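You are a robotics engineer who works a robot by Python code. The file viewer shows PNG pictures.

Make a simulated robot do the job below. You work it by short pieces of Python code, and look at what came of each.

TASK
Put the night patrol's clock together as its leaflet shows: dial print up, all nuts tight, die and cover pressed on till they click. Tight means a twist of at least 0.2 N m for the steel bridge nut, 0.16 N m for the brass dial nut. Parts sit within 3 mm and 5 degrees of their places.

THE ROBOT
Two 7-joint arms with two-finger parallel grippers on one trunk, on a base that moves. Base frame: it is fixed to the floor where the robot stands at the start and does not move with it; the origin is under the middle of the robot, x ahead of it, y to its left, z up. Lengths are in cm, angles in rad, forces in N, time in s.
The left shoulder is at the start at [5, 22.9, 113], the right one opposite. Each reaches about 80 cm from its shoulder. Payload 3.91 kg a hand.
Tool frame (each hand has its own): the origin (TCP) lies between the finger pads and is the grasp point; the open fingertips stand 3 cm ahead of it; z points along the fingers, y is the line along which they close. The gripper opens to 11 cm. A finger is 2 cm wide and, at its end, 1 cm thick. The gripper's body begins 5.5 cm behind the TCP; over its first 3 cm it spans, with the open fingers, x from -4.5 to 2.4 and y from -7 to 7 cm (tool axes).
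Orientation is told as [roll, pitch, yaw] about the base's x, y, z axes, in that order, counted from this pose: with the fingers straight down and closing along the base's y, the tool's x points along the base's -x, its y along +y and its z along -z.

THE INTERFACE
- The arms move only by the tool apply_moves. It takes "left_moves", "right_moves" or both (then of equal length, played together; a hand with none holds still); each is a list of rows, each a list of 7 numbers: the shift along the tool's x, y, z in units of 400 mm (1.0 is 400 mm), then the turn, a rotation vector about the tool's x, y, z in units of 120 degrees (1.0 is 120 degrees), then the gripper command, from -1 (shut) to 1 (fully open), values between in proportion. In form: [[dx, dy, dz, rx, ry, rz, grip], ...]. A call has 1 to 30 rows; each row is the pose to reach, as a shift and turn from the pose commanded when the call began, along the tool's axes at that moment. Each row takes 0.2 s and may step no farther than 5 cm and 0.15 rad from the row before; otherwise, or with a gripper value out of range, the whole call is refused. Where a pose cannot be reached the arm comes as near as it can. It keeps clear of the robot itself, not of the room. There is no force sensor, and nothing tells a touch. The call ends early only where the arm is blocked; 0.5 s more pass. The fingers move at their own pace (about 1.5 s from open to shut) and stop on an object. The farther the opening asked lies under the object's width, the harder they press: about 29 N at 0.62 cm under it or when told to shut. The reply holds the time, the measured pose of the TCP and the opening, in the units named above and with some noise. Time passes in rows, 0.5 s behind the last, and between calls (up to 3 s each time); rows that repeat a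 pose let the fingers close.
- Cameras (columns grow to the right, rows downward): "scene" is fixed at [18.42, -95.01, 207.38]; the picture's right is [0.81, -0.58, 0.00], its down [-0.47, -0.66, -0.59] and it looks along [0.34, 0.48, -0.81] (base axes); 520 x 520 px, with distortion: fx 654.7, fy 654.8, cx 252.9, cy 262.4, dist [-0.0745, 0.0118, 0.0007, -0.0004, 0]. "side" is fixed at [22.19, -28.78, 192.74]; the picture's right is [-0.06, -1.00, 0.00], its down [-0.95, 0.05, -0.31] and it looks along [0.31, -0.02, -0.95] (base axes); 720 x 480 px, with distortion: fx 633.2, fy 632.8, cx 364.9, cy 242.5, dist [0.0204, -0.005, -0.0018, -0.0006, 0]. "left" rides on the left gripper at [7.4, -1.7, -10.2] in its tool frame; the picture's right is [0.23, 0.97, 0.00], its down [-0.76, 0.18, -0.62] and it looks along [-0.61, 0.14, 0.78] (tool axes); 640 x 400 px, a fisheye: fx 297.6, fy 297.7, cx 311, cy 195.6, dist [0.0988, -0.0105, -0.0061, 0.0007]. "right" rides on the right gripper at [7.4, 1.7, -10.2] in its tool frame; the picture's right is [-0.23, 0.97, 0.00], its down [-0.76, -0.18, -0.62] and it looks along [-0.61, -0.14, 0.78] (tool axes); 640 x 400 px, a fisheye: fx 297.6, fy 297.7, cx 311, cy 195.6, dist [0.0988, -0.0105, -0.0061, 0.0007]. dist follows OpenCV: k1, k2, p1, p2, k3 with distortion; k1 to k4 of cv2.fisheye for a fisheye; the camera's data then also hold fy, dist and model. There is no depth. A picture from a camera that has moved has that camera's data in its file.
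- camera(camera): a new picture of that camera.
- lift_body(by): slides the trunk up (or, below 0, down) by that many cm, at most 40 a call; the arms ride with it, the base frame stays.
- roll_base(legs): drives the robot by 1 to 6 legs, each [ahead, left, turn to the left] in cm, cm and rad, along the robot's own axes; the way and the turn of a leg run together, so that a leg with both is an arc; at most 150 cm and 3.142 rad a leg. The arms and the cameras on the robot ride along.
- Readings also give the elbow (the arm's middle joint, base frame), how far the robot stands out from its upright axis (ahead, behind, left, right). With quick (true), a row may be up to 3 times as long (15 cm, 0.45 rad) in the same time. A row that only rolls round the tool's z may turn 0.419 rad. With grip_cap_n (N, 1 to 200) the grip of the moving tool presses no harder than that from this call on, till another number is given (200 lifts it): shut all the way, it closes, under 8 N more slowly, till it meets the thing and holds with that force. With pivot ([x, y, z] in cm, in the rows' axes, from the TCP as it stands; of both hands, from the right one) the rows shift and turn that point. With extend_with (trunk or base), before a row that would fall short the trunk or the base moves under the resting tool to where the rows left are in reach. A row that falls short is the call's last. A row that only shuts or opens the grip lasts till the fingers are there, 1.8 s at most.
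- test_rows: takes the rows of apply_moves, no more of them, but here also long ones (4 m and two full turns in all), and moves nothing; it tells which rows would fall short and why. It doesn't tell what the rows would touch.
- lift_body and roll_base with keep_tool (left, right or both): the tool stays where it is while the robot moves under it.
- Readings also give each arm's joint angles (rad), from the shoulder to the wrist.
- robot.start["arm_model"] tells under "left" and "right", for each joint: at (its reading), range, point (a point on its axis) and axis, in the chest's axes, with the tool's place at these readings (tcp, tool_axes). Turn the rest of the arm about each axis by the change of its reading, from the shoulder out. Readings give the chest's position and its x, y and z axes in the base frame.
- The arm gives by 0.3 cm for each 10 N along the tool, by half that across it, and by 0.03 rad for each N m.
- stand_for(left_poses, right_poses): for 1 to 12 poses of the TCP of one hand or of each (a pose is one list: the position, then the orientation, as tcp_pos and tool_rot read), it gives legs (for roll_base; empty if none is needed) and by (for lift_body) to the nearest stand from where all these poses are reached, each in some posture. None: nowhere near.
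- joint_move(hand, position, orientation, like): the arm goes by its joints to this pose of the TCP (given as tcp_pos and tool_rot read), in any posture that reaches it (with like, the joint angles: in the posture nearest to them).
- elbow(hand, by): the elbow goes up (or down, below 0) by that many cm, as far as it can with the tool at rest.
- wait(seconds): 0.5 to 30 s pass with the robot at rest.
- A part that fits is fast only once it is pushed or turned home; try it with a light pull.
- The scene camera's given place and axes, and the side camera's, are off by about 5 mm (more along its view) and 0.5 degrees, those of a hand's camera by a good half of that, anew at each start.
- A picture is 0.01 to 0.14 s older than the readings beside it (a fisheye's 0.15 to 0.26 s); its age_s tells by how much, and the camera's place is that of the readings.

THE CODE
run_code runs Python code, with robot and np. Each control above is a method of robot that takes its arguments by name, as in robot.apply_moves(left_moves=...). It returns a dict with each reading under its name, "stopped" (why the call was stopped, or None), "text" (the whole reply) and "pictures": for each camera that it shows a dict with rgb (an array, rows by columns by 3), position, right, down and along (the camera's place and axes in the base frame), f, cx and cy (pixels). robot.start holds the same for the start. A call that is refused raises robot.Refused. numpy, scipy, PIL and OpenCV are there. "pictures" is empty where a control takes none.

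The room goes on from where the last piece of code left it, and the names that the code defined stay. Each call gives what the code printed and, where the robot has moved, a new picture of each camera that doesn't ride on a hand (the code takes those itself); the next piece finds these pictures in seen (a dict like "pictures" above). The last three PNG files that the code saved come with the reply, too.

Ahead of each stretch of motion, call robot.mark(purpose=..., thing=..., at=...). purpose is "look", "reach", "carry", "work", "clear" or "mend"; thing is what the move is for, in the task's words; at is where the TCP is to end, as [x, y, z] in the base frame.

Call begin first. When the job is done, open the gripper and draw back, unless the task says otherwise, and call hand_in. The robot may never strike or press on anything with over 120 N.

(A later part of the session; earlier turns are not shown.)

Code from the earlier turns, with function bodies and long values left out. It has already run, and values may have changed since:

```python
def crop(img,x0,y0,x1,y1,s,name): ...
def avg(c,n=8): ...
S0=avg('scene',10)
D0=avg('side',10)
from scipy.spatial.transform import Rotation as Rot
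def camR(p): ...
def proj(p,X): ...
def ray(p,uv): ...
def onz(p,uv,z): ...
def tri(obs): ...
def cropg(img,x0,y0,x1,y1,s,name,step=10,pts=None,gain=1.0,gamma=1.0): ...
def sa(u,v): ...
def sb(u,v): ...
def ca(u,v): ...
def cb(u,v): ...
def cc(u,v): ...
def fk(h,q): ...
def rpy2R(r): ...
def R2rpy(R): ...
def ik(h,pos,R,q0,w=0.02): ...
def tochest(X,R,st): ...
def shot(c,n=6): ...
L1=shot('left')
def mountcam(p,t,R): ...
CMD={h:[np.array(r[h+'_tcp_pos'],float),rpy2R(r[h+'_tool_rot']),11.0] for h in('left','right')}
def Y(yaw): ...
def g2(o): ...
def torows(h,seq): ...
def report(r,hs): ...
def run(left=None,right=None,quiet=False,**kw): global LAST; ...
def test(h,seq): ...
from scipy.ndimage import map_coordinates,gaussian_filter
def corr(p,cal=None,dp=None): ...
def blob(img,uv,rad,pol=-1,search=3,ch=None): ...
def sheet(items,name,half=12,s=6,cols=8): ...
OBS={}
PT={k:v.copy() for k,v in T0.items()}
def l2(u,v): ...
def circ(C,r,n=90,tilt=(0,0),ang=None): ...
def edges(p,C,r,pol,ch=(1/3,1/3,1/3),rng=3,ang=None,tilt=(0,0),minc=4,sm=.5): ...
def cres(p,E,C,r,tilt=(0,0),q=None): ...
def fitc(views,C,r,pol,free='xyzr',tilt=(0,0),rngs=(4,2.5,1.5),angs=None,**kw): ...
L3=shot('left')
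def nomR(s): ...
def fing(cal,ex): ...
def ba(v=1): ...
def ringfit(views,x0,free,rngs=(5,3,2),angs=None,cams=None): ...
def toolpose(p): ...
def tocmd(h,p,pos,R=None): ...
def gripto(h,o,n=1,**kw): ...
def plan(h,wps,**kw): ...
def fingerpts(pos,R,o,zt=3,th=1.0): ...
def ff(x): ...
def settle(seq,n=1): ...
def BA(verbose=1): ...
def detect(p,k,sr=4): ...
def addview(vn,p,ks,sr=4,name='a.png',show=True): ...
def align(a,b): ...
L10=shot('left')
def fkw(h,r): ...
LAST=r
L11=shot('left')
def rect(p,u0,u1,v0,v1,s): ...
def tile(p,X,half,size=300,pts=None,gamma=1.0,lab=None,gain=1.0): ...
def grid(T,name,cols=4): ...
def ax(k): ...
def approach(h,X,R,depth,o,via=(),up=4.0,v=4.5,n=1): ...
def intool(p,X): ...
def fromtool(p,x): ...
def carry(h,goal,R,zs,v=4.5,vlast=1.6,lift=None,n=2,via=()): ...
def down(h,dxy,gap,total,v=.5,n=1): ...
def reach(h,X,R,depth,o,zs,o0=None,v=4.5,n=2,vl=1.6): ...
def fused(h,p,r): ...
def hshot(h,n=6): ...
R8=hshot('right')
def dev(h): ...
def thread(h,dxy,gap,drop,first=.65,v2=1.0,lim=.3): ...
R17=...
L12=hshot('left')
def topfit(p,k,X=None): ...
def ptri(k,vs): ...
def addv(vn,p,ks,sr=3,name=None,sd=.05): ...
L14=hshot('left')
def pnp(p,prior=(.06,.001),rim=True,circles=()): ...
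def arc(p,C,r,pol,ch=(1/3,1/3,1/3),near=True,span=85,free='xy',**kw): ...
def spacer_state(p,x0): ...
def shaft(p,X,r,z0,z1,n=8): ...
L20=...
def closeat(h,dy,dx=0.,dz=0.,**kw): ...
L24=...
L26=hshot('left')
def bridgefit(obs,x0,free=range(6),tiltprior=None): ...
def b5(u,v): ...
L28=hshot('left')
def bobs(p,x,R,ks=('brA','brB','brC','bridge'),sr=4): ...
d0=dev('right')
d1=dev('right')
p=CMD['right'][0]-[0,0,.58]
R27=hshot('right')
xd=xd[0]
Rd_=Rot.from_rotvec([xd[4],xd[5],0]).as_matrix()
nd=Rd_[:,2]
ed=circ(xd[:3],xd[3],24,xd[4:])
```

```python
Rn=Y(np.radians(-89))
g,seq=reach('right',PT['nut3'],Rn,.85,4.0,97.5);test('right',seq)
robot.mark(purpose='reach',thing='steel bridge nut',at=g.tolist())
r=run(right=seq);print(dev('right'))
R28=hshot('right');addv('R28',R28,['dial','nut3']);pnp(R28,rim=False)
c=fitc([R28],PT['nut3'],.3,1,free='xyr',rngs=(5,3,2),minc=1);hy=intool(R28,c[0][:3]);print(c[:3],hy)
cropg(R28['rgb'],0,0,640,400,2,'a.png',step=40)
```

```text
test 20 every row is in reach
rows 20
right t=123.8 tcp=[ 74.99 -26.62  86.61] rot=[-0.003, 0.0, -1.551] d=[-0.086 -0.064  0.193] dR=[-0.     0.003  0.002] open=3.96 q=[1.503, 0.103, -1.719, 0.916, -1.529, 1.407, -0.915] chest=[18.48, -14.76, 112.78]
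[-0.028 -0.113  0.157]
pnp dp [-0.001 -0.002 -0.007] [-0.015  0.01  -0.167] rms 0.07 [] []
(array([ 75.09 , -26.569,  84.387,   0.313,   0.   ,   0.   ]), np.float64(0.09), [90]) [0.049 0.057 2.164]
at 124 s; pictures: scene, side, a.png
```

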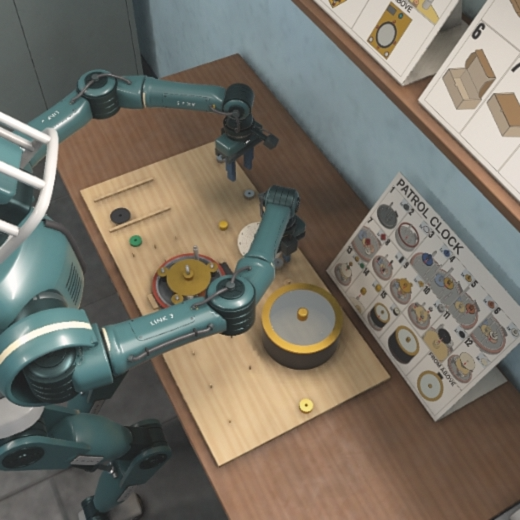

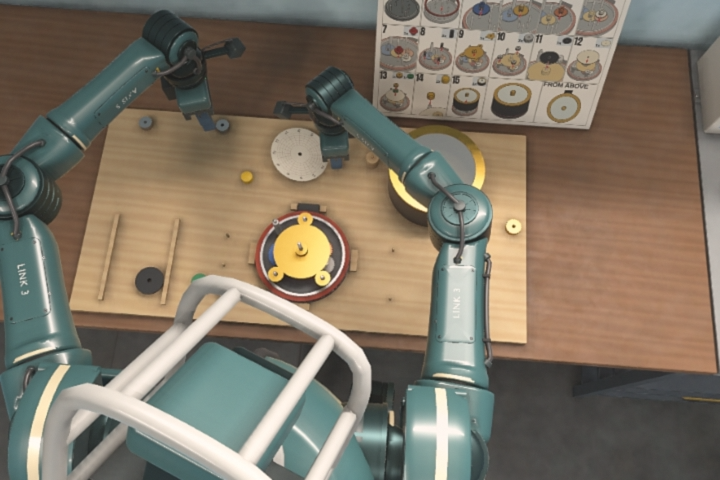

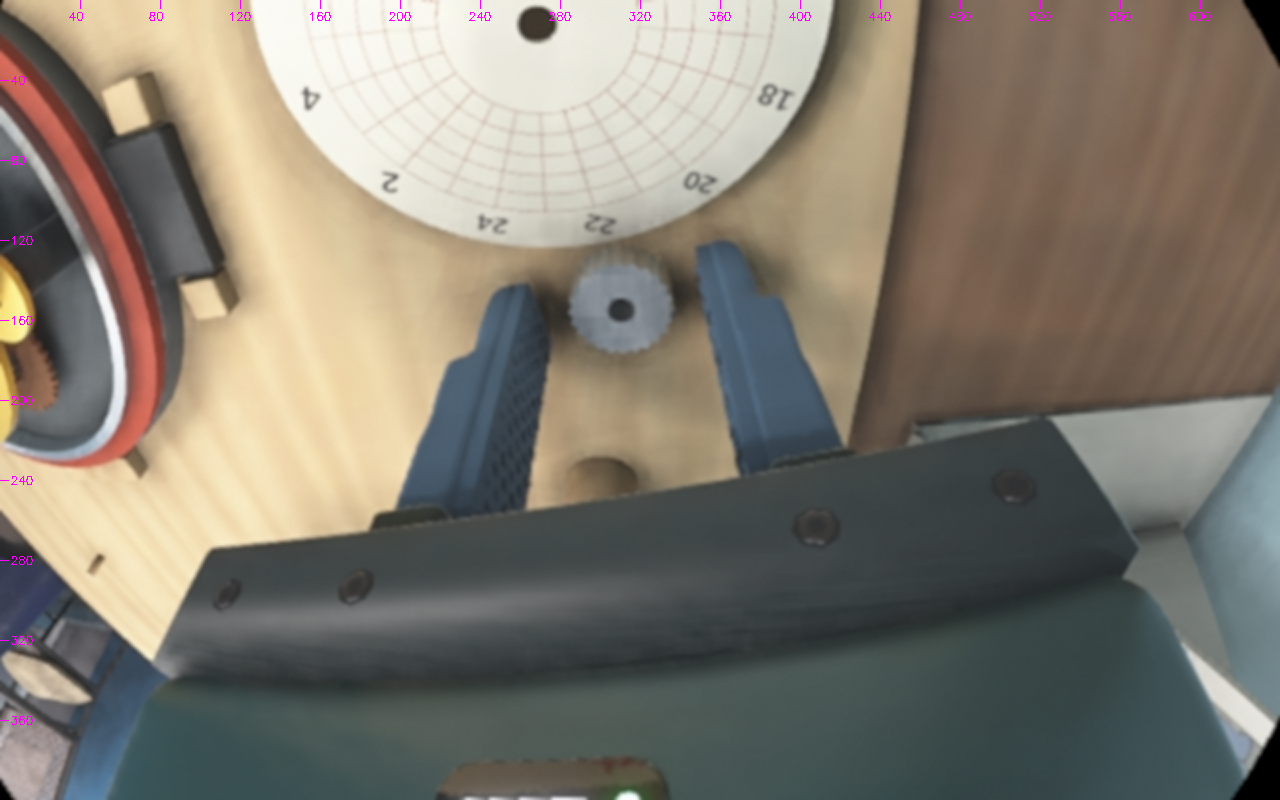

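```python
r=closeat('right',.06,dz=.12);assert r['right_opening']>2.0
R29=hshot('right');addv('R29',R29,['dial','nut3']);pnp(R29,rim=False)
c=fitc([R29],PT['nut3'],.3,1,free='xyr',rngs=(5,3,2),minc=1);hy=intool(R29,c[0][:3]);print(c[:3],hy)
for v_ in('R28','R29'):
    for k in('dial','nut3'): OBS.pop((v_,k),None)
NH=1.1
Rq=Y(np.radians(52));goal=PT['pilF']+[0,0,.45+hy[2]+NH]-Rq@np.array([hy[0],hy[1],0])
p0=CMD['right'][0].copy()
seq=settle(plan('right',[(p0+[0,0,3],None,None,2.5),(np.r_[.8*p0[:2]+.2*goal[:2],96.5],Y(np.radians(-45)),None,4),(np.r_[goal[:2],96.5],Y(np.radians(30)),None,4),(goal,Rq,None,1.6)],blend=2),2)
test('right',seq)
robot.mark(purpose='carry',thing='steel bridge nut',at=goal.tolist())
r=run(right=seq);print(dev('right'));print([l for l in r['text'].split('\n') if 'allow' in l])
R30=hshot('right')
cropg(R30['rgb'],0,0,640,300,2,'a.png',step=40)
```

```text
rows 2
right t=124.7 tcp=[ 75.02 -26.56  86.36] rot=[-0.003, 0.0, -1.551] d=[-0.116 -0.005  0.063] dR=[-0.     0.003  0.002] open=2.39 q=[1.499, 0.098, -1.721, 0.909, -1.529, 1.405, -0.918] chest=[18.48, -14.76, 112.77]
pnp dp [0.025 0.031 0.025] [-0.006 -0.056 -0.241] rms 0.12 [] []
(array([ 75.095, -26.554,  84.387,   0.319,   0.   ,   0.   ]), np.float64(0.08), [90]) [ 0.002 -0.004  1.994]
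test 24 every row is in reach
rows 24
right t=129.8 tcp=[ 61.01 -20.67  91.95] rot=[0.001, 0.003, 0.909] d=[ 0.08  -0.029 -0.021] dR=[-0.002  0.003  0.001] open=2.39 q=[1.571, 0.26, -1.646, 1.648, -1.574, 1.497, -2.803] chest=[18.46, -14.73, 113.36]
[-0.017  0.031 -0.02 ]
["right joints allow a turn about the tool's z of: [5.76, -0.175]"]
at 130 s; pictures: scene, side, a.png
```

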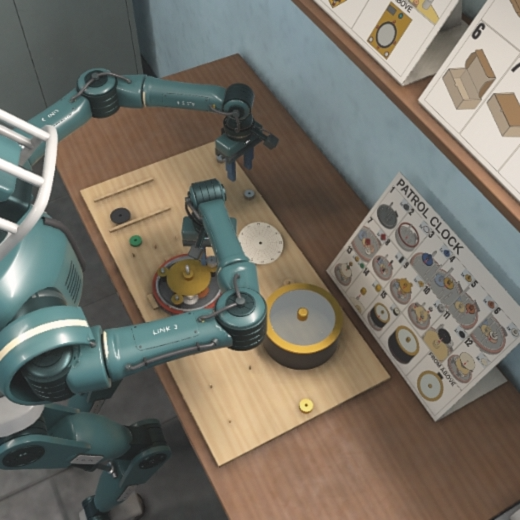

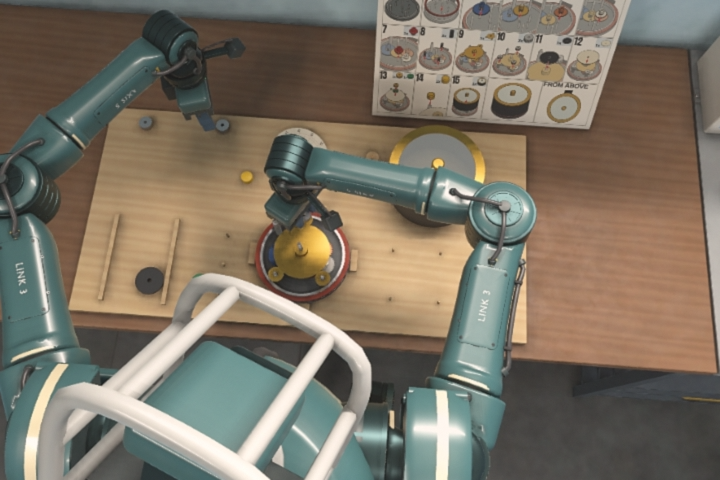

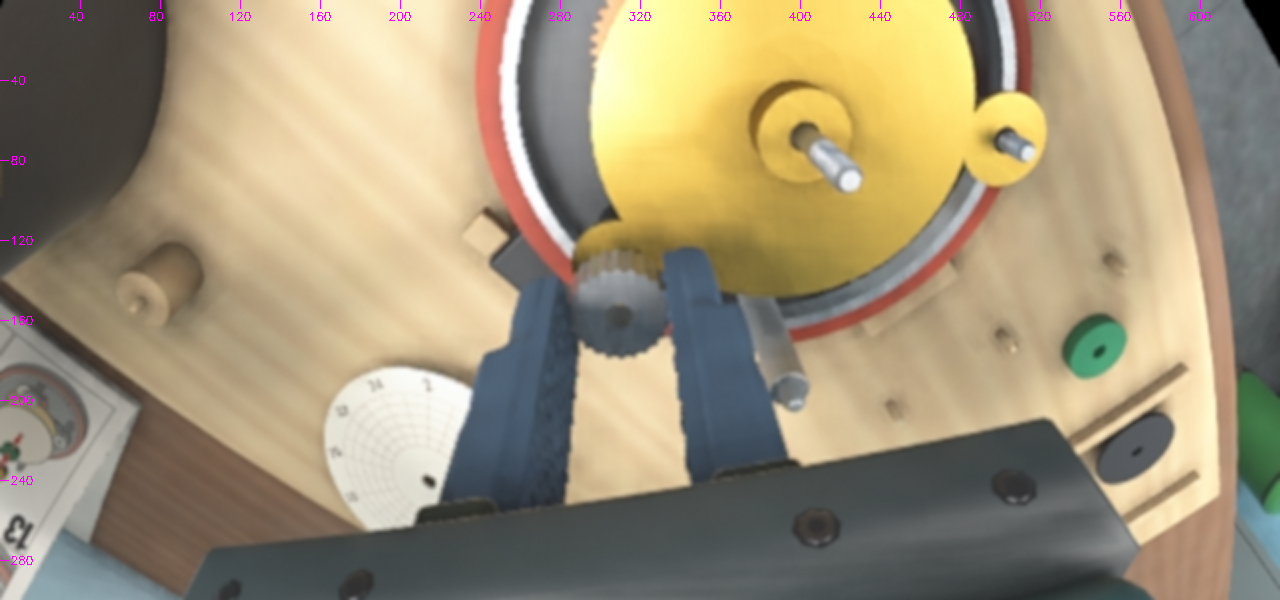

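```python
addv('R30',R30,['arbor','pilL','green','black','dial'],name='a.png');pnp(R30)
tp,Rt=toolpose(R30);print(tp,R2rpy(Rt))
c=arc(R30,fromtool(R30,hy),1.235,1,near=False,span=50);print('outline',intool(R30,c[0][:3]),intool(R29,arc(R29,fromtool(R29,hy),1.235,1,near=False,span=50)[0][:3]))
B=fromtool(R30,[0,-.008,hy[2]+NH]);d=PT['pilF']-B;print(d)
d0=dev('right');Z0=(CMD['right'][0][2],B[2])
robot.mark(purpose='work',thing='steel bridge nut',at=(CMD['right'][0]+[0,0,-1.4]).tolist())
r=run(right=down('right',d[:2],-d[2],-d[2]+.45,v=.3,n=2));print(d0,dev('right'))
R31=hshot('right');addv('R31',R31,['arbor','pilL','green','black','dial']);pnp(R31)
print('nut bottom',fromtool(R31,[0,-.008,hy[2]+NH]))
grid([tile(p,fromtool(p,hy),3,600) for p in(R30,R31)],'b.png',2)
```

```text
pnp dp [ 0.043 -0.048 -0.013] [ 0.246 -0.088  0.608] rms 0.12 [] [(36, np.float64(0.3)), (32, np.float64(0.2))]
[ 60.952 -20.664  91.964] [0.002 0.002 0.908]
outline [0.064 0.026 1.994] [-0.141 -0.013  1.994]
[-0.019  0.026 -0.443]
rows 6
right t=131.1 tcp=[ 60.86 -20.66  91.12] rot=[0.001, 0.002, 0.907] d=[-0.051 -0.045  0.042] dR=[-0.001  0.002 -0.001] open=2.39 q=[1.555, 0.26, -1.656, 1.646, -1.59, 1.484, -2.801] chest=[18.46, -14.73, 113.36]
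[-0.017  0.031 -0.02 ] [-0.049 -0.017 -0.024]
pnp dp [ 0.037 -0.04   0.013] [ 0.128 -0.245  0.179] rms 0.12 [] [(37, np.float64(0.29)), (27, np.float64(0.31))]
nut bottom [ 60.927 -20.691  87.988]
at 131 s; pictures: scene, side, a.png, b.png
```

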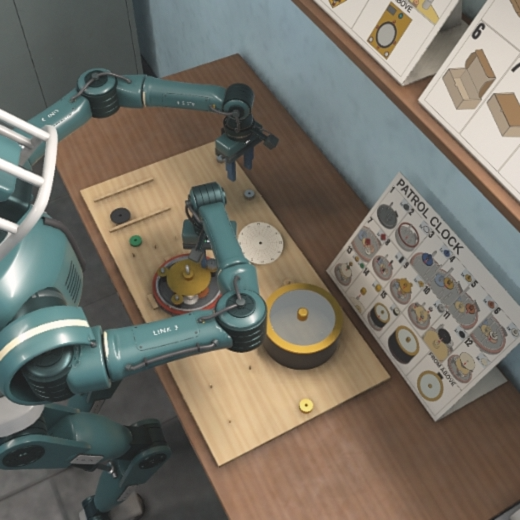

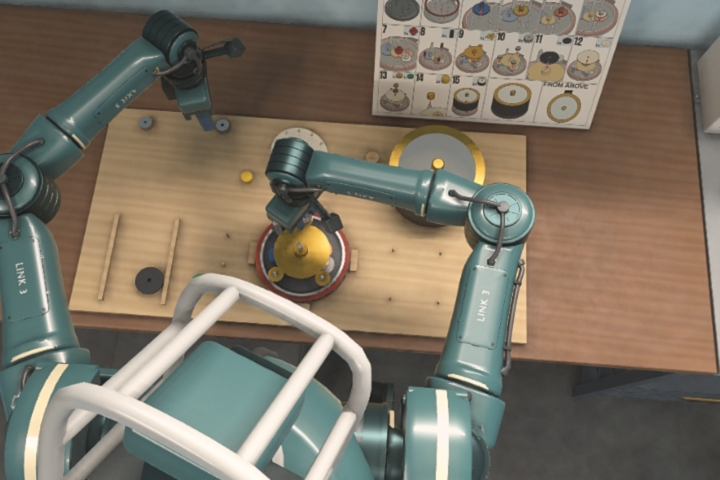

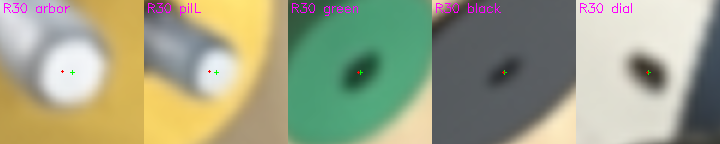

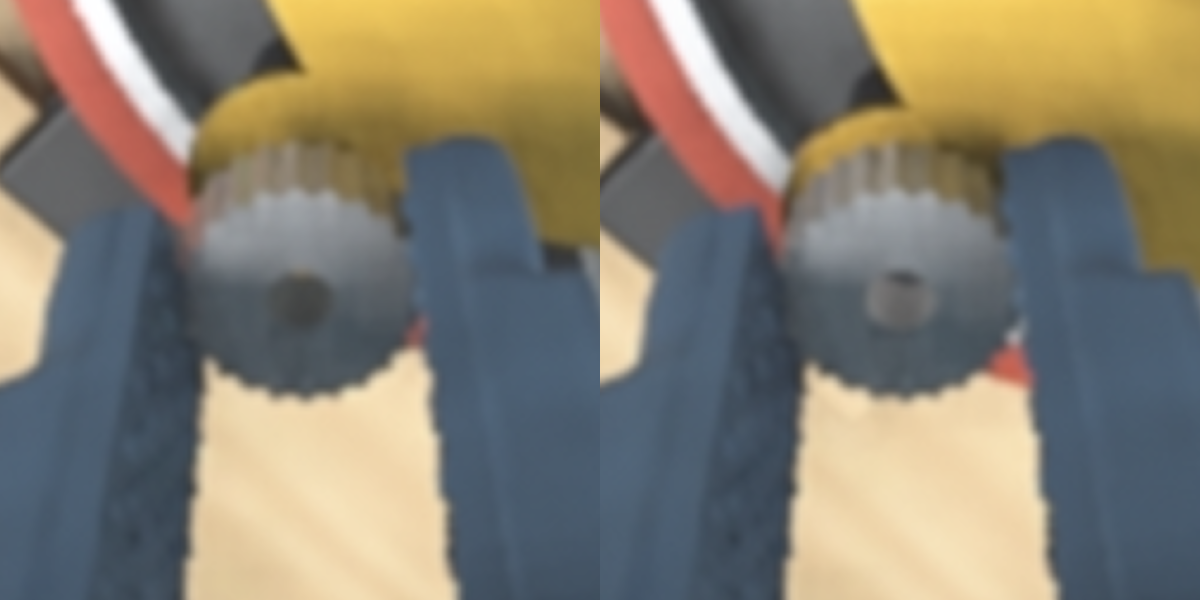

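```python
p=CMD['right'][0].copy();R_=CMD['right'][1]
r=run(right=settle([(p+[0,.02,-.28],R_,0.),(p+[0,.03,-.55],R_,0.)],2));print(dev('right'))
R32=hshot('right');addv('R32',R32,['arbor','pilL','green','black','dial']);pnp(R32)
print('nut bottom',fromtool(R32,[0,-.008,hy[2]+NH]))
c=fitc([R32],fromtool(R32,hy),1.235,1,free='z',rngs=(3,2),angs=[np.arange(10,95,3)]);print(c[:3])
grid([tile(p,fromtool(p,hy),2.2,600) for p in(R31,R32)],'b.png',2)
```

```text
rows 4
right t=132.0 tcp=[ 60.98 -20.77  91.01] rot=[0.001, 0.002, 0.907] d=[ 0.069 -0.185  0.482] dR=[-0.001  0.002 -0.001] open=2.39 q=[1.552, 0.258, -1.658, 1.642, -1.593, 1.482, -2.803] chest=[18.4, -14.77, 113.34]
[ 0.    -0.091  0.375]
drop dial
pnp dp [ 0.015 -0.044  0.048] [-0.485  0.016  0.35 ] rms 0.15 [] [(37, np.float64(0.29)), (27, np.float64(0.31))]
nut bottom [ 60.913 -20.668  87.798]
(array([ 60.911, -20.666,  88.817,   1.235,   0.   ,   0.   ]), np.float64(0.3), [28])
at 132 s; pictures: scene, side, b.png
```

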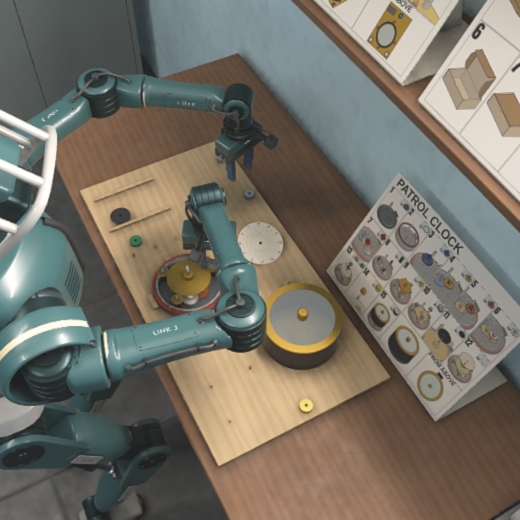

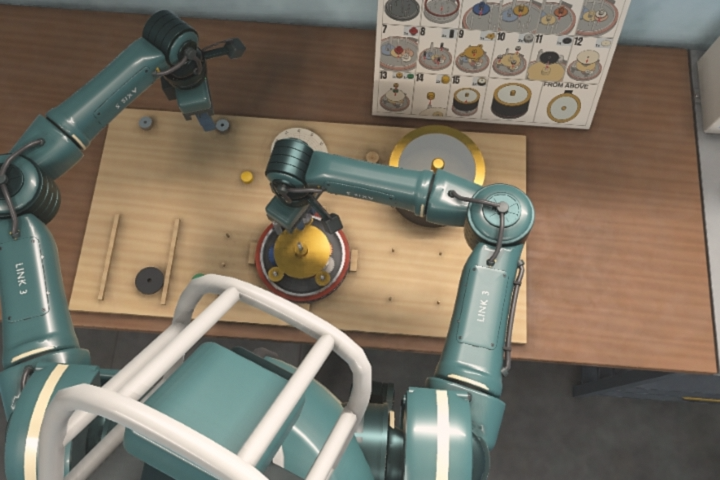

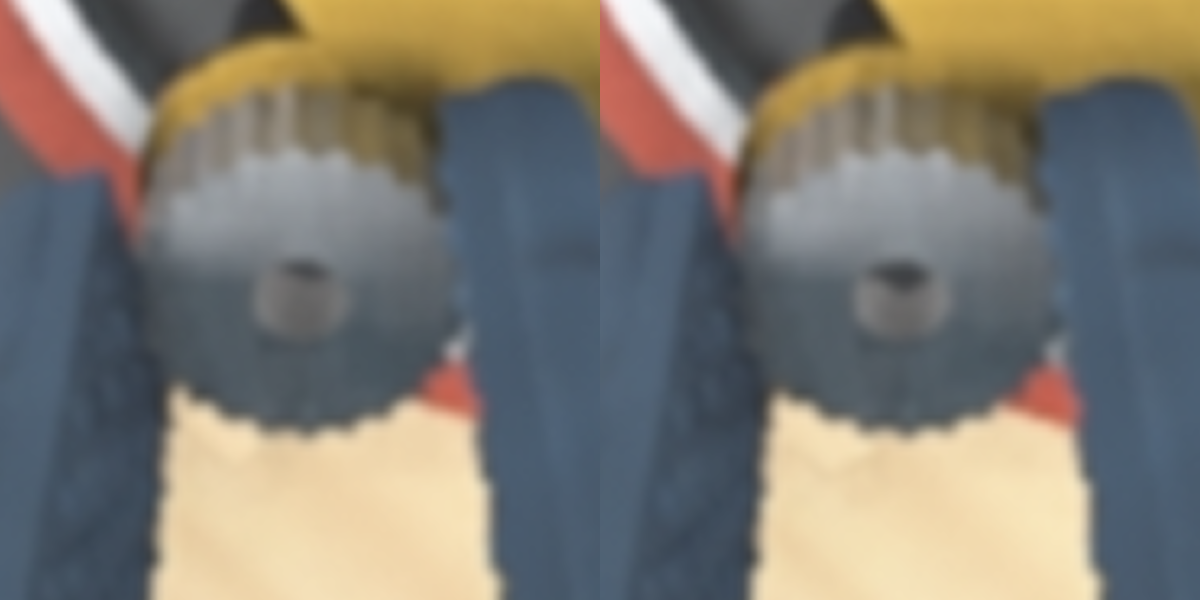

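```python
def turn(h,ang,dz=0.,step=.32,n=1,o=None,**kw):
    p,R_,o0=CMD[h];o=o0 if o is None else o;K=int(np.ceil(abs(ang)/step))+1
    w_=np.r_[.5,np.ones(K-2),.5] if K>2 else np.ones(K);s=np.cumsum(w_)/w_.sum()
    return settle([(p+[0,0,dz*a],R_@Rot.from_rotvec([0,0,ang*a]).as_matrix(),o) for a in s],n)
def knurl(p,top,r=1.22,N=24):
    a=np.radians(np.arange(0,360,1.));tp,Rt=toolpose(p);out=[]
    for rr_ in(r-.04,r,r+.04):
        X=tp+(np.array(top)+np.c_[rr_*np.cos(a),rr_*np.sin(a),0*a])@Rt.T;uv=proj(corr(p),X);out.append(map_coordinates(p['rgb'].astype(float)@[1,0,0],[uv[:,1],uv[:,0]],order=3))
    v=np.mean(out,0);v=v-gaussian_filter(v,8,mode='wrap');m=(abs(a-np.pi)<.75)
    z=(v*m*np.exp(1j*N*a)).sum()/m.sum();return round(np.degrees(np.angle(z))/N,2),round(abs(z),1)
def tq(h): return Rot.from_matrix(rpy2R(LAST[h+'_tool_rot'])@CMD[h][1].T).as_rotvec()[2].round(4)
print([ (N,knurl(R32,hy,N=N)) for N in(20,22,24,26,28,30)],knurl(R31,hy))
r=run(right=turn('right',2.8,n=2));print(dev('right'),tq('right'))
R33=hshot('right');print(knurl(R33,hy))
grid([tile(p,fromtool(p,hy),2.2,600) for p in(R32,R33)],'b.png',2)
cropg(R33['rgb'],0,0,640,300,2,'a.png',step=40)
```

```text
[(20, (np.float64(-0.66), np.float64(0.9))), (22, (np.float64(3.46), np.float64(4.9))), (24, (np.float64(3.45), np.float64(8.2))), (26, (np.float64(3.25), np.float64(6.3))), (28, (np.float64(2.76), np.float64(1.7))), (30, (np.float64(-2.07), np.float64(1.1)))] (np.float64(3.06), np.float64(8.9))
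rows 12
right t=134.5 tcp=[ 60.99 -20.74  90.96] rot=[-0.002, 0.0, -1.891] d=[ 0.079 -0.155  0.432] dR=[0.001 0.002 0.001] open=2.39 q=[1.524, 0.258, -1.628, 1.642, -1.62, 1.506, -0.005] chest=[18.39, -14.77, 113.37]
[-0.002 -0.032  0.313] 0.0014
(np.float64(-3.92), np.float64(6.3))
at 135 s; pictures: scene, side, b.png, a.png
```

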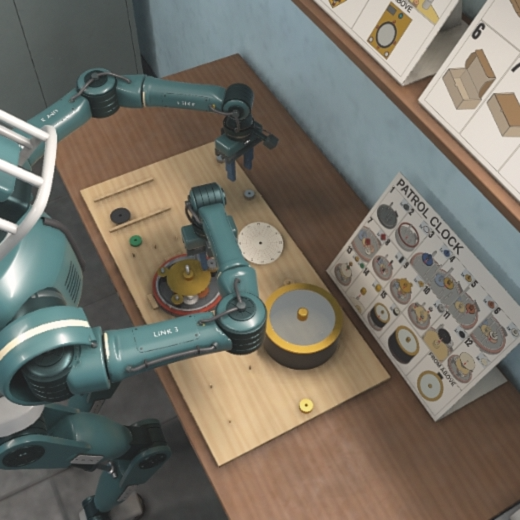

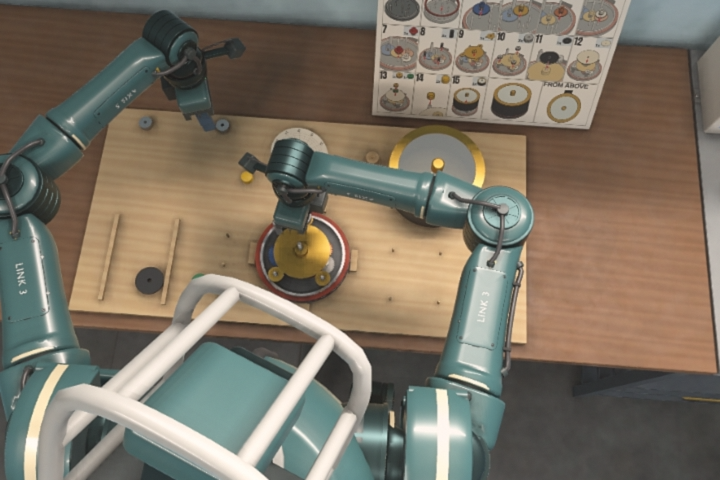

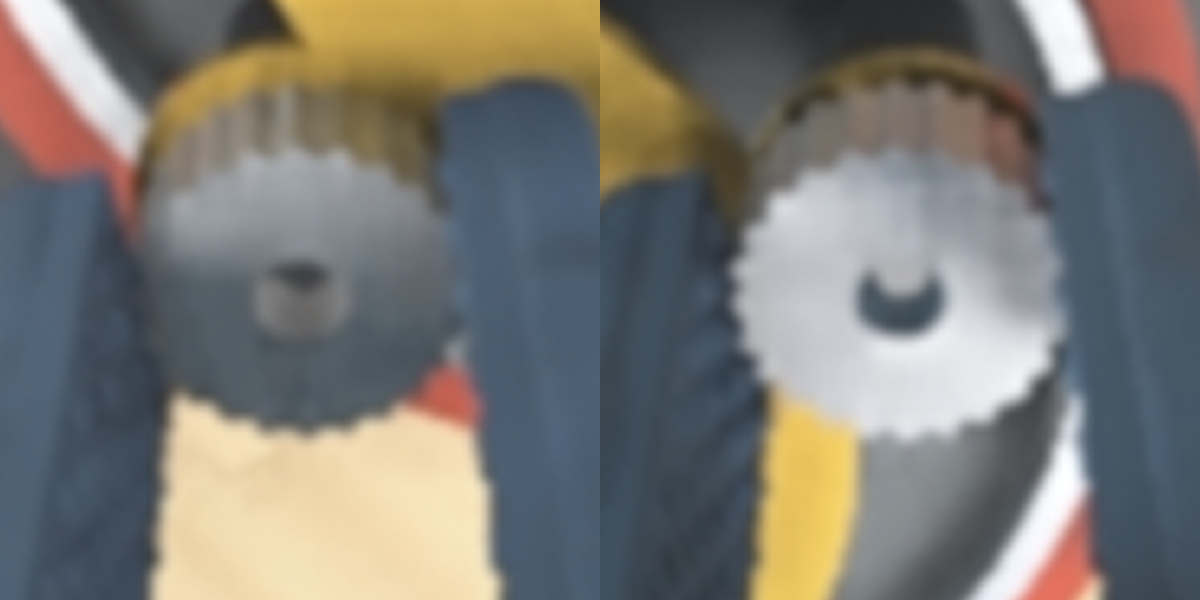

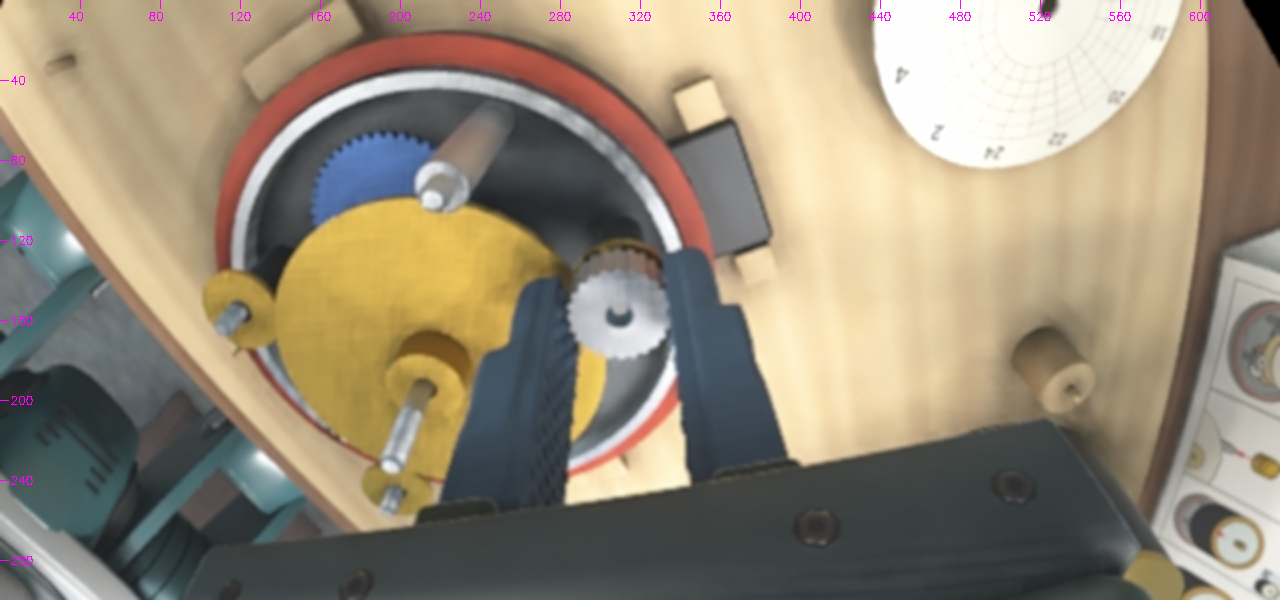

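```python
def knurl(p,top,r=1.22,N=24,span=.75):
    a=np.radians(np.arange(0,360,1.));tp,Rt=toolpose(p);rs=r+np.arange(-.2,.21,.02);g=p['rgb'].astype(float)
    X=tp+(np.array(top)+np.stack([np.outer(np.cos(a),rs),np.outer(np.sin(a),rs),np.zeros((360,len(rs)))],-1))@Rt.T;uv=proj(corr(p),X.reshape(-1,3))
    v=np.stack([map_coordinates(g[...,c],[uv[:,1],uv[:,0]],order=3).reshape(360,-1) for c in range(3)],-1)
    i_=gaussian_filter(v[:,:2].mean(1),(4,0),mode='wrap');o_=gaussian_filter(v[:,-2:].mean(1),(4,0),mode='wrap');dd=i_-o_
    e=((v-o_[:,None])*dd[:,None]).sum(-1).sum(1)/((dd**2).sum(1)+100)*.02;e=e-gaussian_filter(e,8,mode='wrap');w=(abs(a-np.pi)<span)*np.minimum(np.linalg.norm(dd,axis=1),80)
    z=(e*w*np.exp(1j*N*a)).sum()/w.sum();return float(round(np.degrees(np.angle(z))/N,2)),float(round(abs(z),4))
def loc(vn,p,ks=('arbor','pilL','pilR','pilF','green','black','dial','bnut'),name=None):
    q=corr(p);good=[]
    for k in ks:
        uv=proj(q,PT[k])[0];x=intool(p,PT[k])
        if 8<uv[0]<632 and 8<uv[1]<(205+.12*abs(uv[0]-(540 if p['cam']=='right' else 90))): good.append(k)
    addv(vn,p,good,name=name);pnp(p)
    for k in list(OBS):
        if k[0]==vn: OBS.pop(k)
print(knurl(R31,hy),knurl(R32,hy),knurl(R33,hy))
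loc('R33',R33,('arbor','pilL'));print('nut bottom',fromtool(R33,[0,-.008,hy[2]+NH]))
r=run(right=turn('right',2.85,n=2));print(dev('right'),tq('right'))
R34=hshot('right');print(knurl(R34,hy));loc('R34',R34,('arbor','pilL','dial','green'));print('nut bottom',fromtool(R34,[0,-.008,hy[2]+NH]))
grid([tile(p,fromtool(p,hy),2.2,600) for p in(R33,R34)],'b.png',2)
```

```text
(-4.94, 0.0133) (-4.18, 0.0115) (-3.82, 0.013)
drop pilL
pnp dp [ 0.029 -0.027  0.065] [ 0.014 -0.184  0.121] rms 0.12 [] [(64, np.float64(0.2)), (57, np.float64(0.3))]
nut bottom [ 60.926 -20.639  87.772]
rows 12
right t=137.0 tcp=[ 60.87 -20.61  90.81] rot=[-0.002, 0.003, 1.54] d=[-0.041 -0.025  0.282] dR=[-0.003 -0.002 -0.001] open=2.39 q=[1.473, 0.26, -1.567, 1.644, -1.669, 1.56, 2.848] chest=[18.44, -14.78, 113.31]
[-0.016 -0.045  0.225] -0.0008
(-3.96, 0.0096)
pnp dp [-0.01  -0.047  0.065] [ 0.284 -0.563  1.242] rms 0.36 [('dial', [0.1, 0.8])] [(50, np.float64(0.25)), (49, np.float64(0.2))]
nut bottom [ 60.915 -20.658  87.696]
at 137 s; pictures: scene, side, b.png
```

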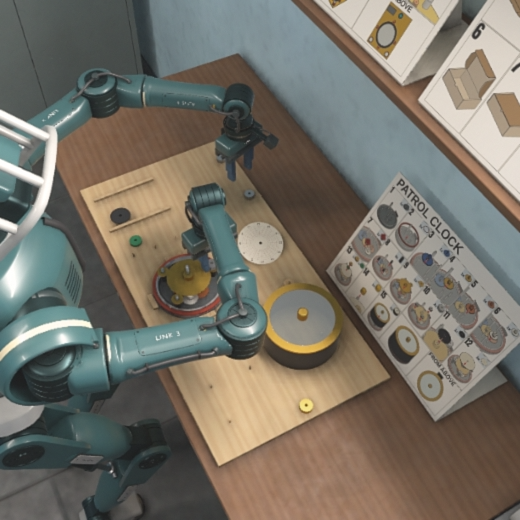

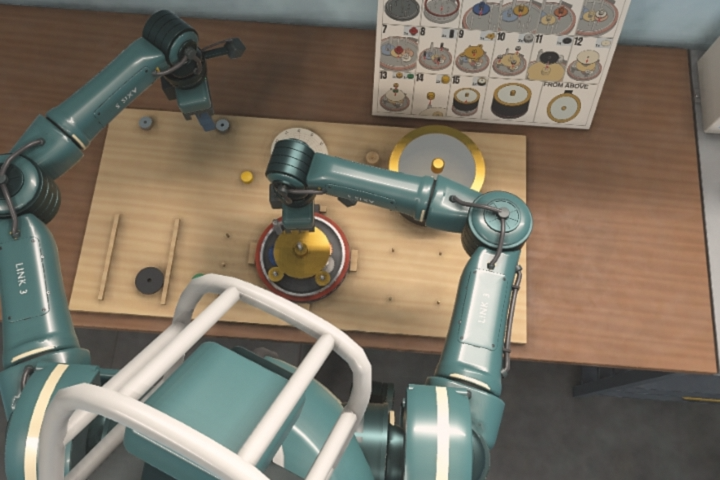

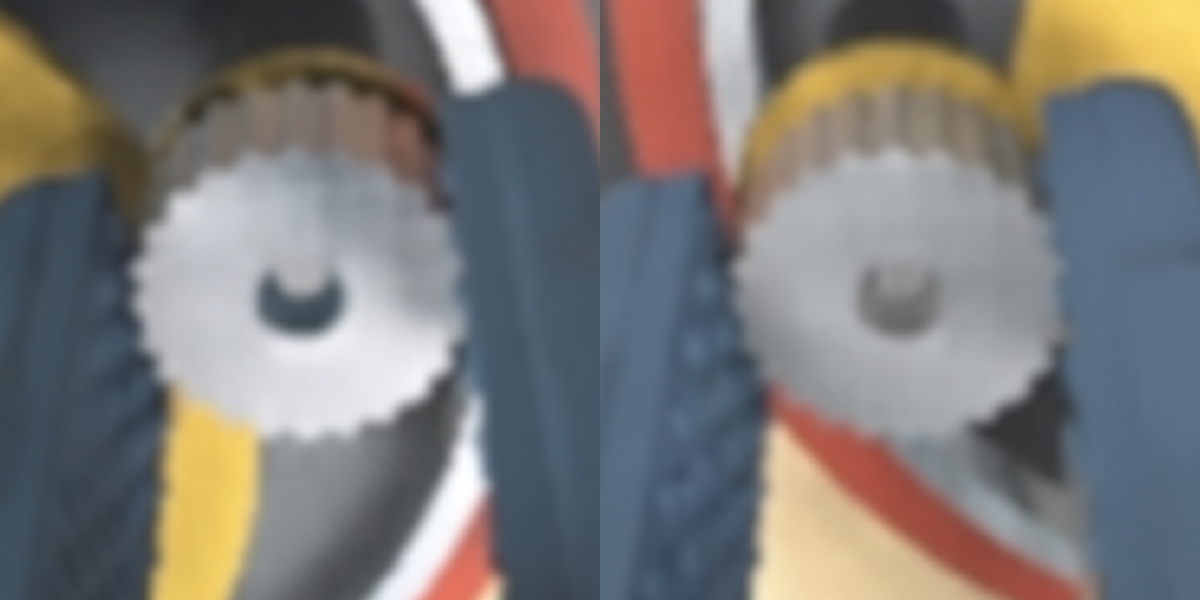

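```python
def regrip(h,ang,dz=0.,o=3.3):
    p,R_,_=CMD[h];p2=p+[0,0,dz];s=[(p2,R_,0.)] if abs(dz)>.01 else []
    s+=[(p2,R_,o)];K=int(np.ceil(abs(ang)/.41))+1;w_=np.r_[.5,np.ones(K-2),.5];f=np.cumsum(w_)/w_.sum()
    s+=[(p2,R_@Rot.from_rotvec([0,0,-ang*a]).as_matrix(),o) for a in f];s+=[(p2,s[-1][1],0.)];return s
def nutstate(h,vn,ks=('arbor','pilL','pilR','pilF','dial','green'),ztop=None,rr_=1.235):
    p=hshot(h);loc(vn,p,ks);return p
r=run(right=regrip('right',5.65,.2));print(dev('right'),tq('right'))
R35=nutstate('right','R35',('arbor','pilL','dial','green'))
def nuttop(p,X,z0,rh=.315):
    x=fitc([p],np.r_[X[:2],z0],rh,0,free='z',rngs=(3,2),minc=1);return x[0][2]
zt=nuttop(R35,PT['pilF'],88.78);hy=intool(R35,np.r_[PT['pilF'][:2],zt]);print('top',zt,hy,knurl(R35,hy))
r=run(right=turn('right',5.65,dz=-.13,step=.36,n=2));print(dev('right'),tq('right'))
R36=nutstate('right','R36',('arbor','pilL','dial','green'));print(knurl(R36,hy),'top',fromtool(R36,hy),nuttop(R36,PT['pilF'],88.65))
grid([tile(p,fromtool(p,hy),2.2,600) for p in(R35,R36)],'b.png',2)
```

```text
rows 18
right t=141.5 tcp=[ 60.98 -20.54  90.81] rot=[0.002, -0.002, 0.91] d=[0.069 0.045 0.082] dR=[0.003 0.    0.002] open=2.39 q=[1.534, 0.264, -1.641, 1.648, -1.611, 1.489, -2.803] chest=[18.43, -14.76, 113.35]
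[-0.016 -0.029  0.002] 0.0024
pnp dp [ 0.01  -0.064  0.003] [0.114 0.263 0.56 ] rms 0.21 [] [(37, np.float64(0.19)), (28, np.float64(0.36))]
top 88.80538140966341 [ 0.004 -0.003  1.942] (4.45, 0.0104)
rows 19
right t=145.5 tcp=[ 60.82 -20.56  90.63] rot=[-0.001, 0.003, 1.541] d=[-0.091  0.025  0.032] dR=[-0.003 -0.001  0.   ] open=2.39 q=[1.485, 0.26, -1.569, 1.646, -1.655, 1.559, 2.847] chest=[18.51, -14.79, 112.89]
[-0.024  0.003  0.076] 0.0002
pnp dp [ 0.005 -0.038 -0.008] [-0.673 -0.091  1.182] rms 0.25 [] [(51, np.float64(0.3)), (48, np.float64(0.3))]
(4.81, 0.0124) top [ 60.908 -20.621  88.701] 88.6573163384193
at 146 s; pictures: scene, side, b.png
```

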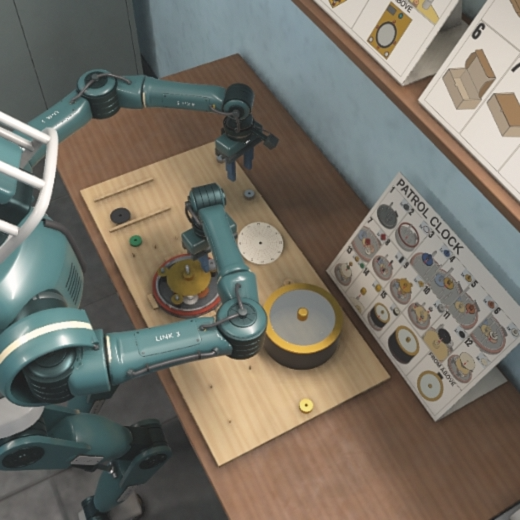

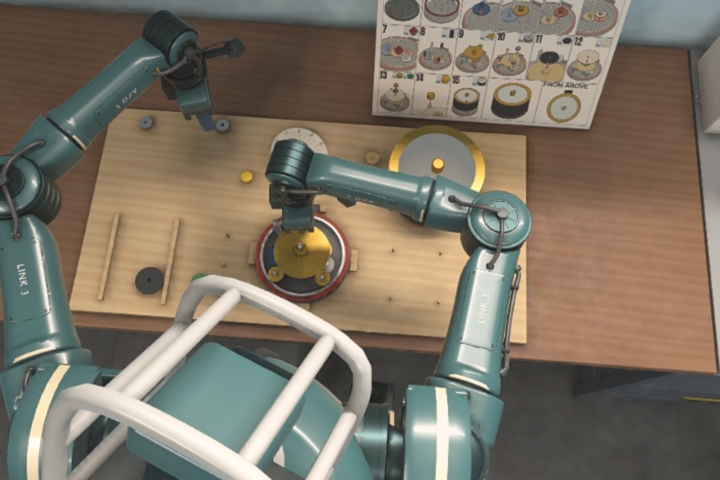

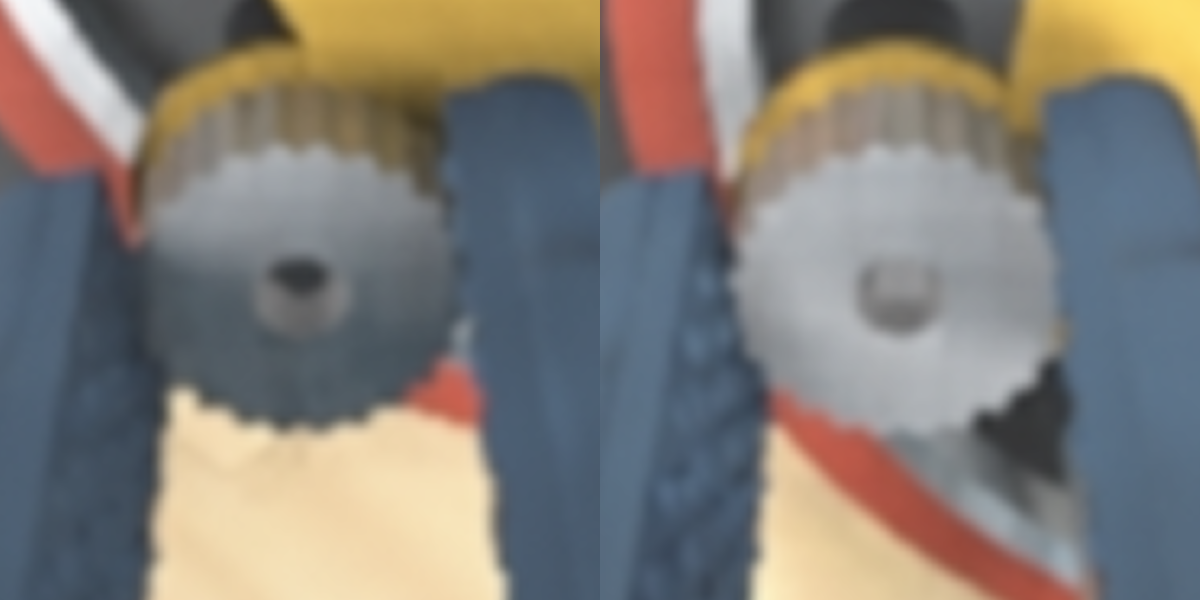

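```python
def stroke(h,X,ztop,ang=5.65,dzr=0.,dz=-.09,ks=('arbor','pilL','dial','green'),r_=1.22,o=3.3,name='b.png',N=24,rh=.315):
    r=run(**{h:regrip(h,ang,dzr,o)},quiet=True);t0=tq(h);d0=dev(h)
    pa=nutstate(h,'tmpa',ks);zt=nuttop(pa,X,ztop,rh);hy=intool(pa,np.r_[X[:2],zt]);k0=knurl(pa,hy,r_,N)
    r=run(**{h:turn(h,ang,dz=dz,step=.36,n=2)})
    pb=nutstate(h,'tmpb',ks);k1=knurl(pb,hy,r_,N);z1=fromtool(pb,hy)[2]
    print('start top',round(zt,3),hy,'dev',d0,'tq',t0,'knurl',k0,'| end top',round(z1,3),round(nuttop(pb,X,z1,rh),3),'dev',dev(h),'tq',tq(h),'knurl',k1)
    grid([tile(p,fromtool(p,hy),2.2,600) for p in(pa,pb)],name,2);return pa,pb,hy,z1
pa,pb,hy,z1=stroke('right',PT['pilF'],88.68,dzr=.05)
```

```text
pnp dp [ 0.042 -0.035  0.002] [-0.079  0.037  0.143] rms 0.16 [] [(36, np.float64(0.25)), (25, np.float64(0.39))]
rows 19
right t=153.9 tcp=[ 60.98 -20.66  90.57] rot=[0.002, -0.004, 1.54] d=[ 0.069 -0.075  0.012] dR=[ 0.004  0.002 -0.001] open=2.39 q=[1.484, 0.262, -1.569, 1.646, -1.655, 1.553, 2.847] chest=[18.53, -14.78, 112.86]
pnp dp [-0.049 -0.037 -0.058] [-0.831 -0.033  1.585] rms 0.69 [('dial', [0.6, 1.4])] [(49, np.float64(0.38)), (48, np.float64(0.19))]
start top 88.735 [ 0.076 -0.01   1.904] dev [-0.008  0.065 -0.031] tq 0.0004 knurl (-1.02, 0.0135) | end top 88.628 88.534 dev [ 0.071 -0.004  0.045] tq -0.0008 knurl (-1.25, 0.0103)
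at 154 s; pictures: scene, side, b.png
```

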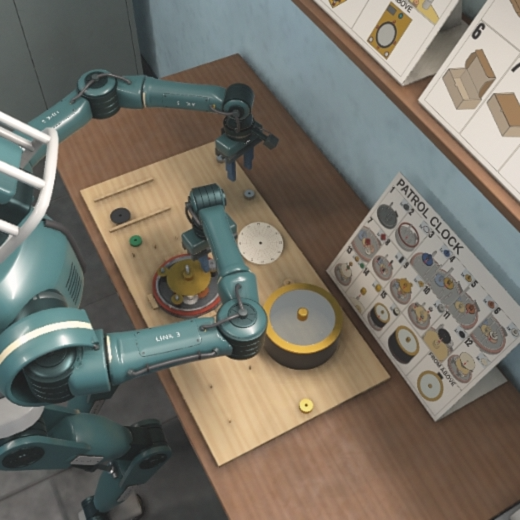

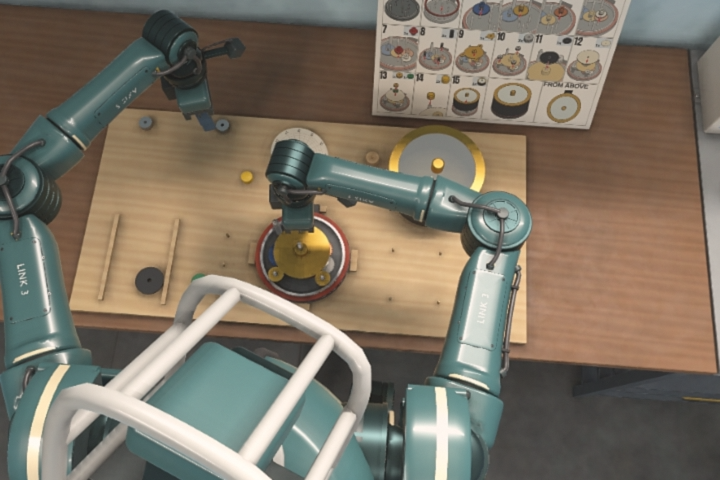

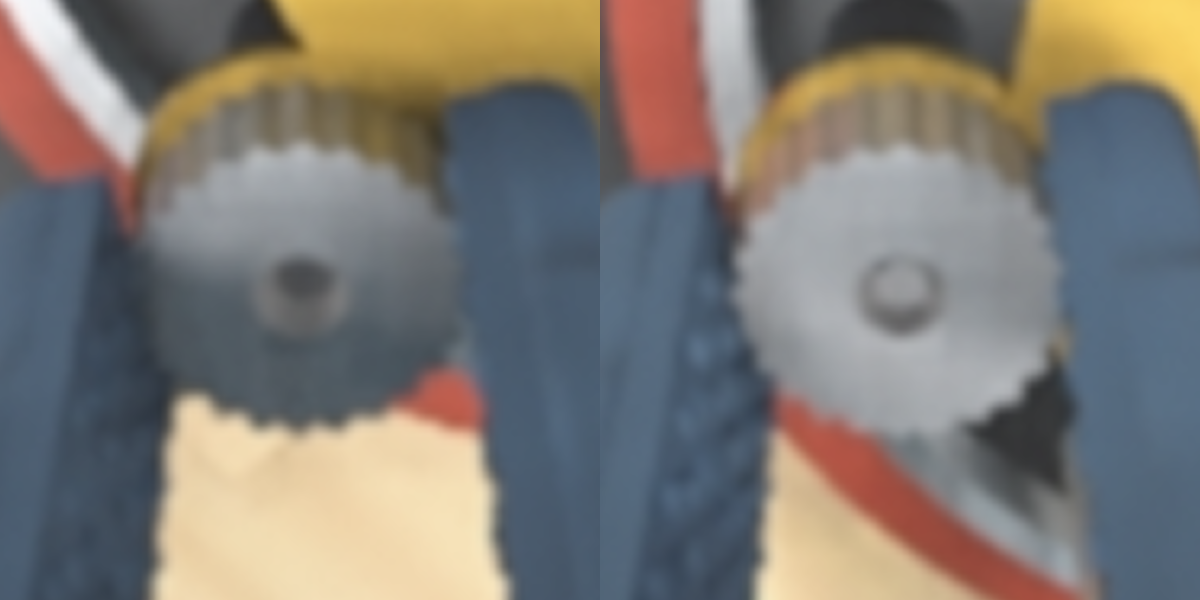

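```python
def tighten(h,X,ztop,parts=(1.45,1.4,1.4,1.4),back=5.65,dzr=.05,pitch=.1,r_=1.22,o=3.3,N=24,rh=.315,ks=('arbor','pilL','dial','green')):
    if back: run(**{h:regrip(h,back,dzr,o)},quiet=True)
    t0=tq(h);pa=nutstate(h,'tmpa',ks);zt=nuttop(pa,X,ztop,rh);hy=intool(pa,np.r_[X[:2],zt]);k0=knurl(pa,hy,r_,N);print('start',round(zt,3),hy,t0,k0,dev(h));T=[tile(pa,fromtool(pa,hy),2.2,400)]
    for a in parts:
        run(**{h:turn(h,a,dz=-pitch*a/6.28,step=.36,n=1)},quiet=True);p=hshot(h);k=knurl(p,hy,r_,N);T.append(tile(p,fromtool(p,hy),2.2,400))
        dk=(k[0]-k0[0]+180/N)%(360/N)-180/N
        print('turned',a,'tq',tq(h),'knurl',k,'slip',round(dk,1),'dev',dev(h),'open',LAST[h+'_opening'],'q7',LAST[h+'_joint angles'][6])
        if tq(h)-t0>.006 or abs(dk)>2: break
    grid(T,'b.png',3);return p,hy
p,hy=tighten('right',PT['pilF'],88.58)
```

```text
pnp dp [-0.024  0.005  0.01 ] [-0.01   0.306 -0.184] rms 0.11 [] [(36, np.float64(0.21)), (27, np.float64(0.39))]
start 88.647 [ 0.07  -0.014  1.999] 0.0044 (7.32, 0.0104) [ 0.061 -0.018  0.021]
turned 1.45 tq -0.0046 knurl (6.94, 0.012) slip -0.4 dev [ 0.014 -0.073  0.054] open 2.39 q7 -1.346
turned 1.4 tq -0.0026 knurl (-7.36, 0.0128) slip 0.3 dev [-0.038 -0.151  0.021] open 2.39 q7 0.054
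turned 1.4 tq -0.0028 knurl (-7.47, 0.0079) slip 0.2 dev [-0.032 -0.101  0.056] open 2.39 q7 1.452
turned 1.4 tq -0.0008 knurl (7.47, 0.0114) slip 0.1 dev [ 0.005 -0.017  0.09 ] open 2.39 q7 2.847
at 164 s; pictures: scene, side, b.png
```

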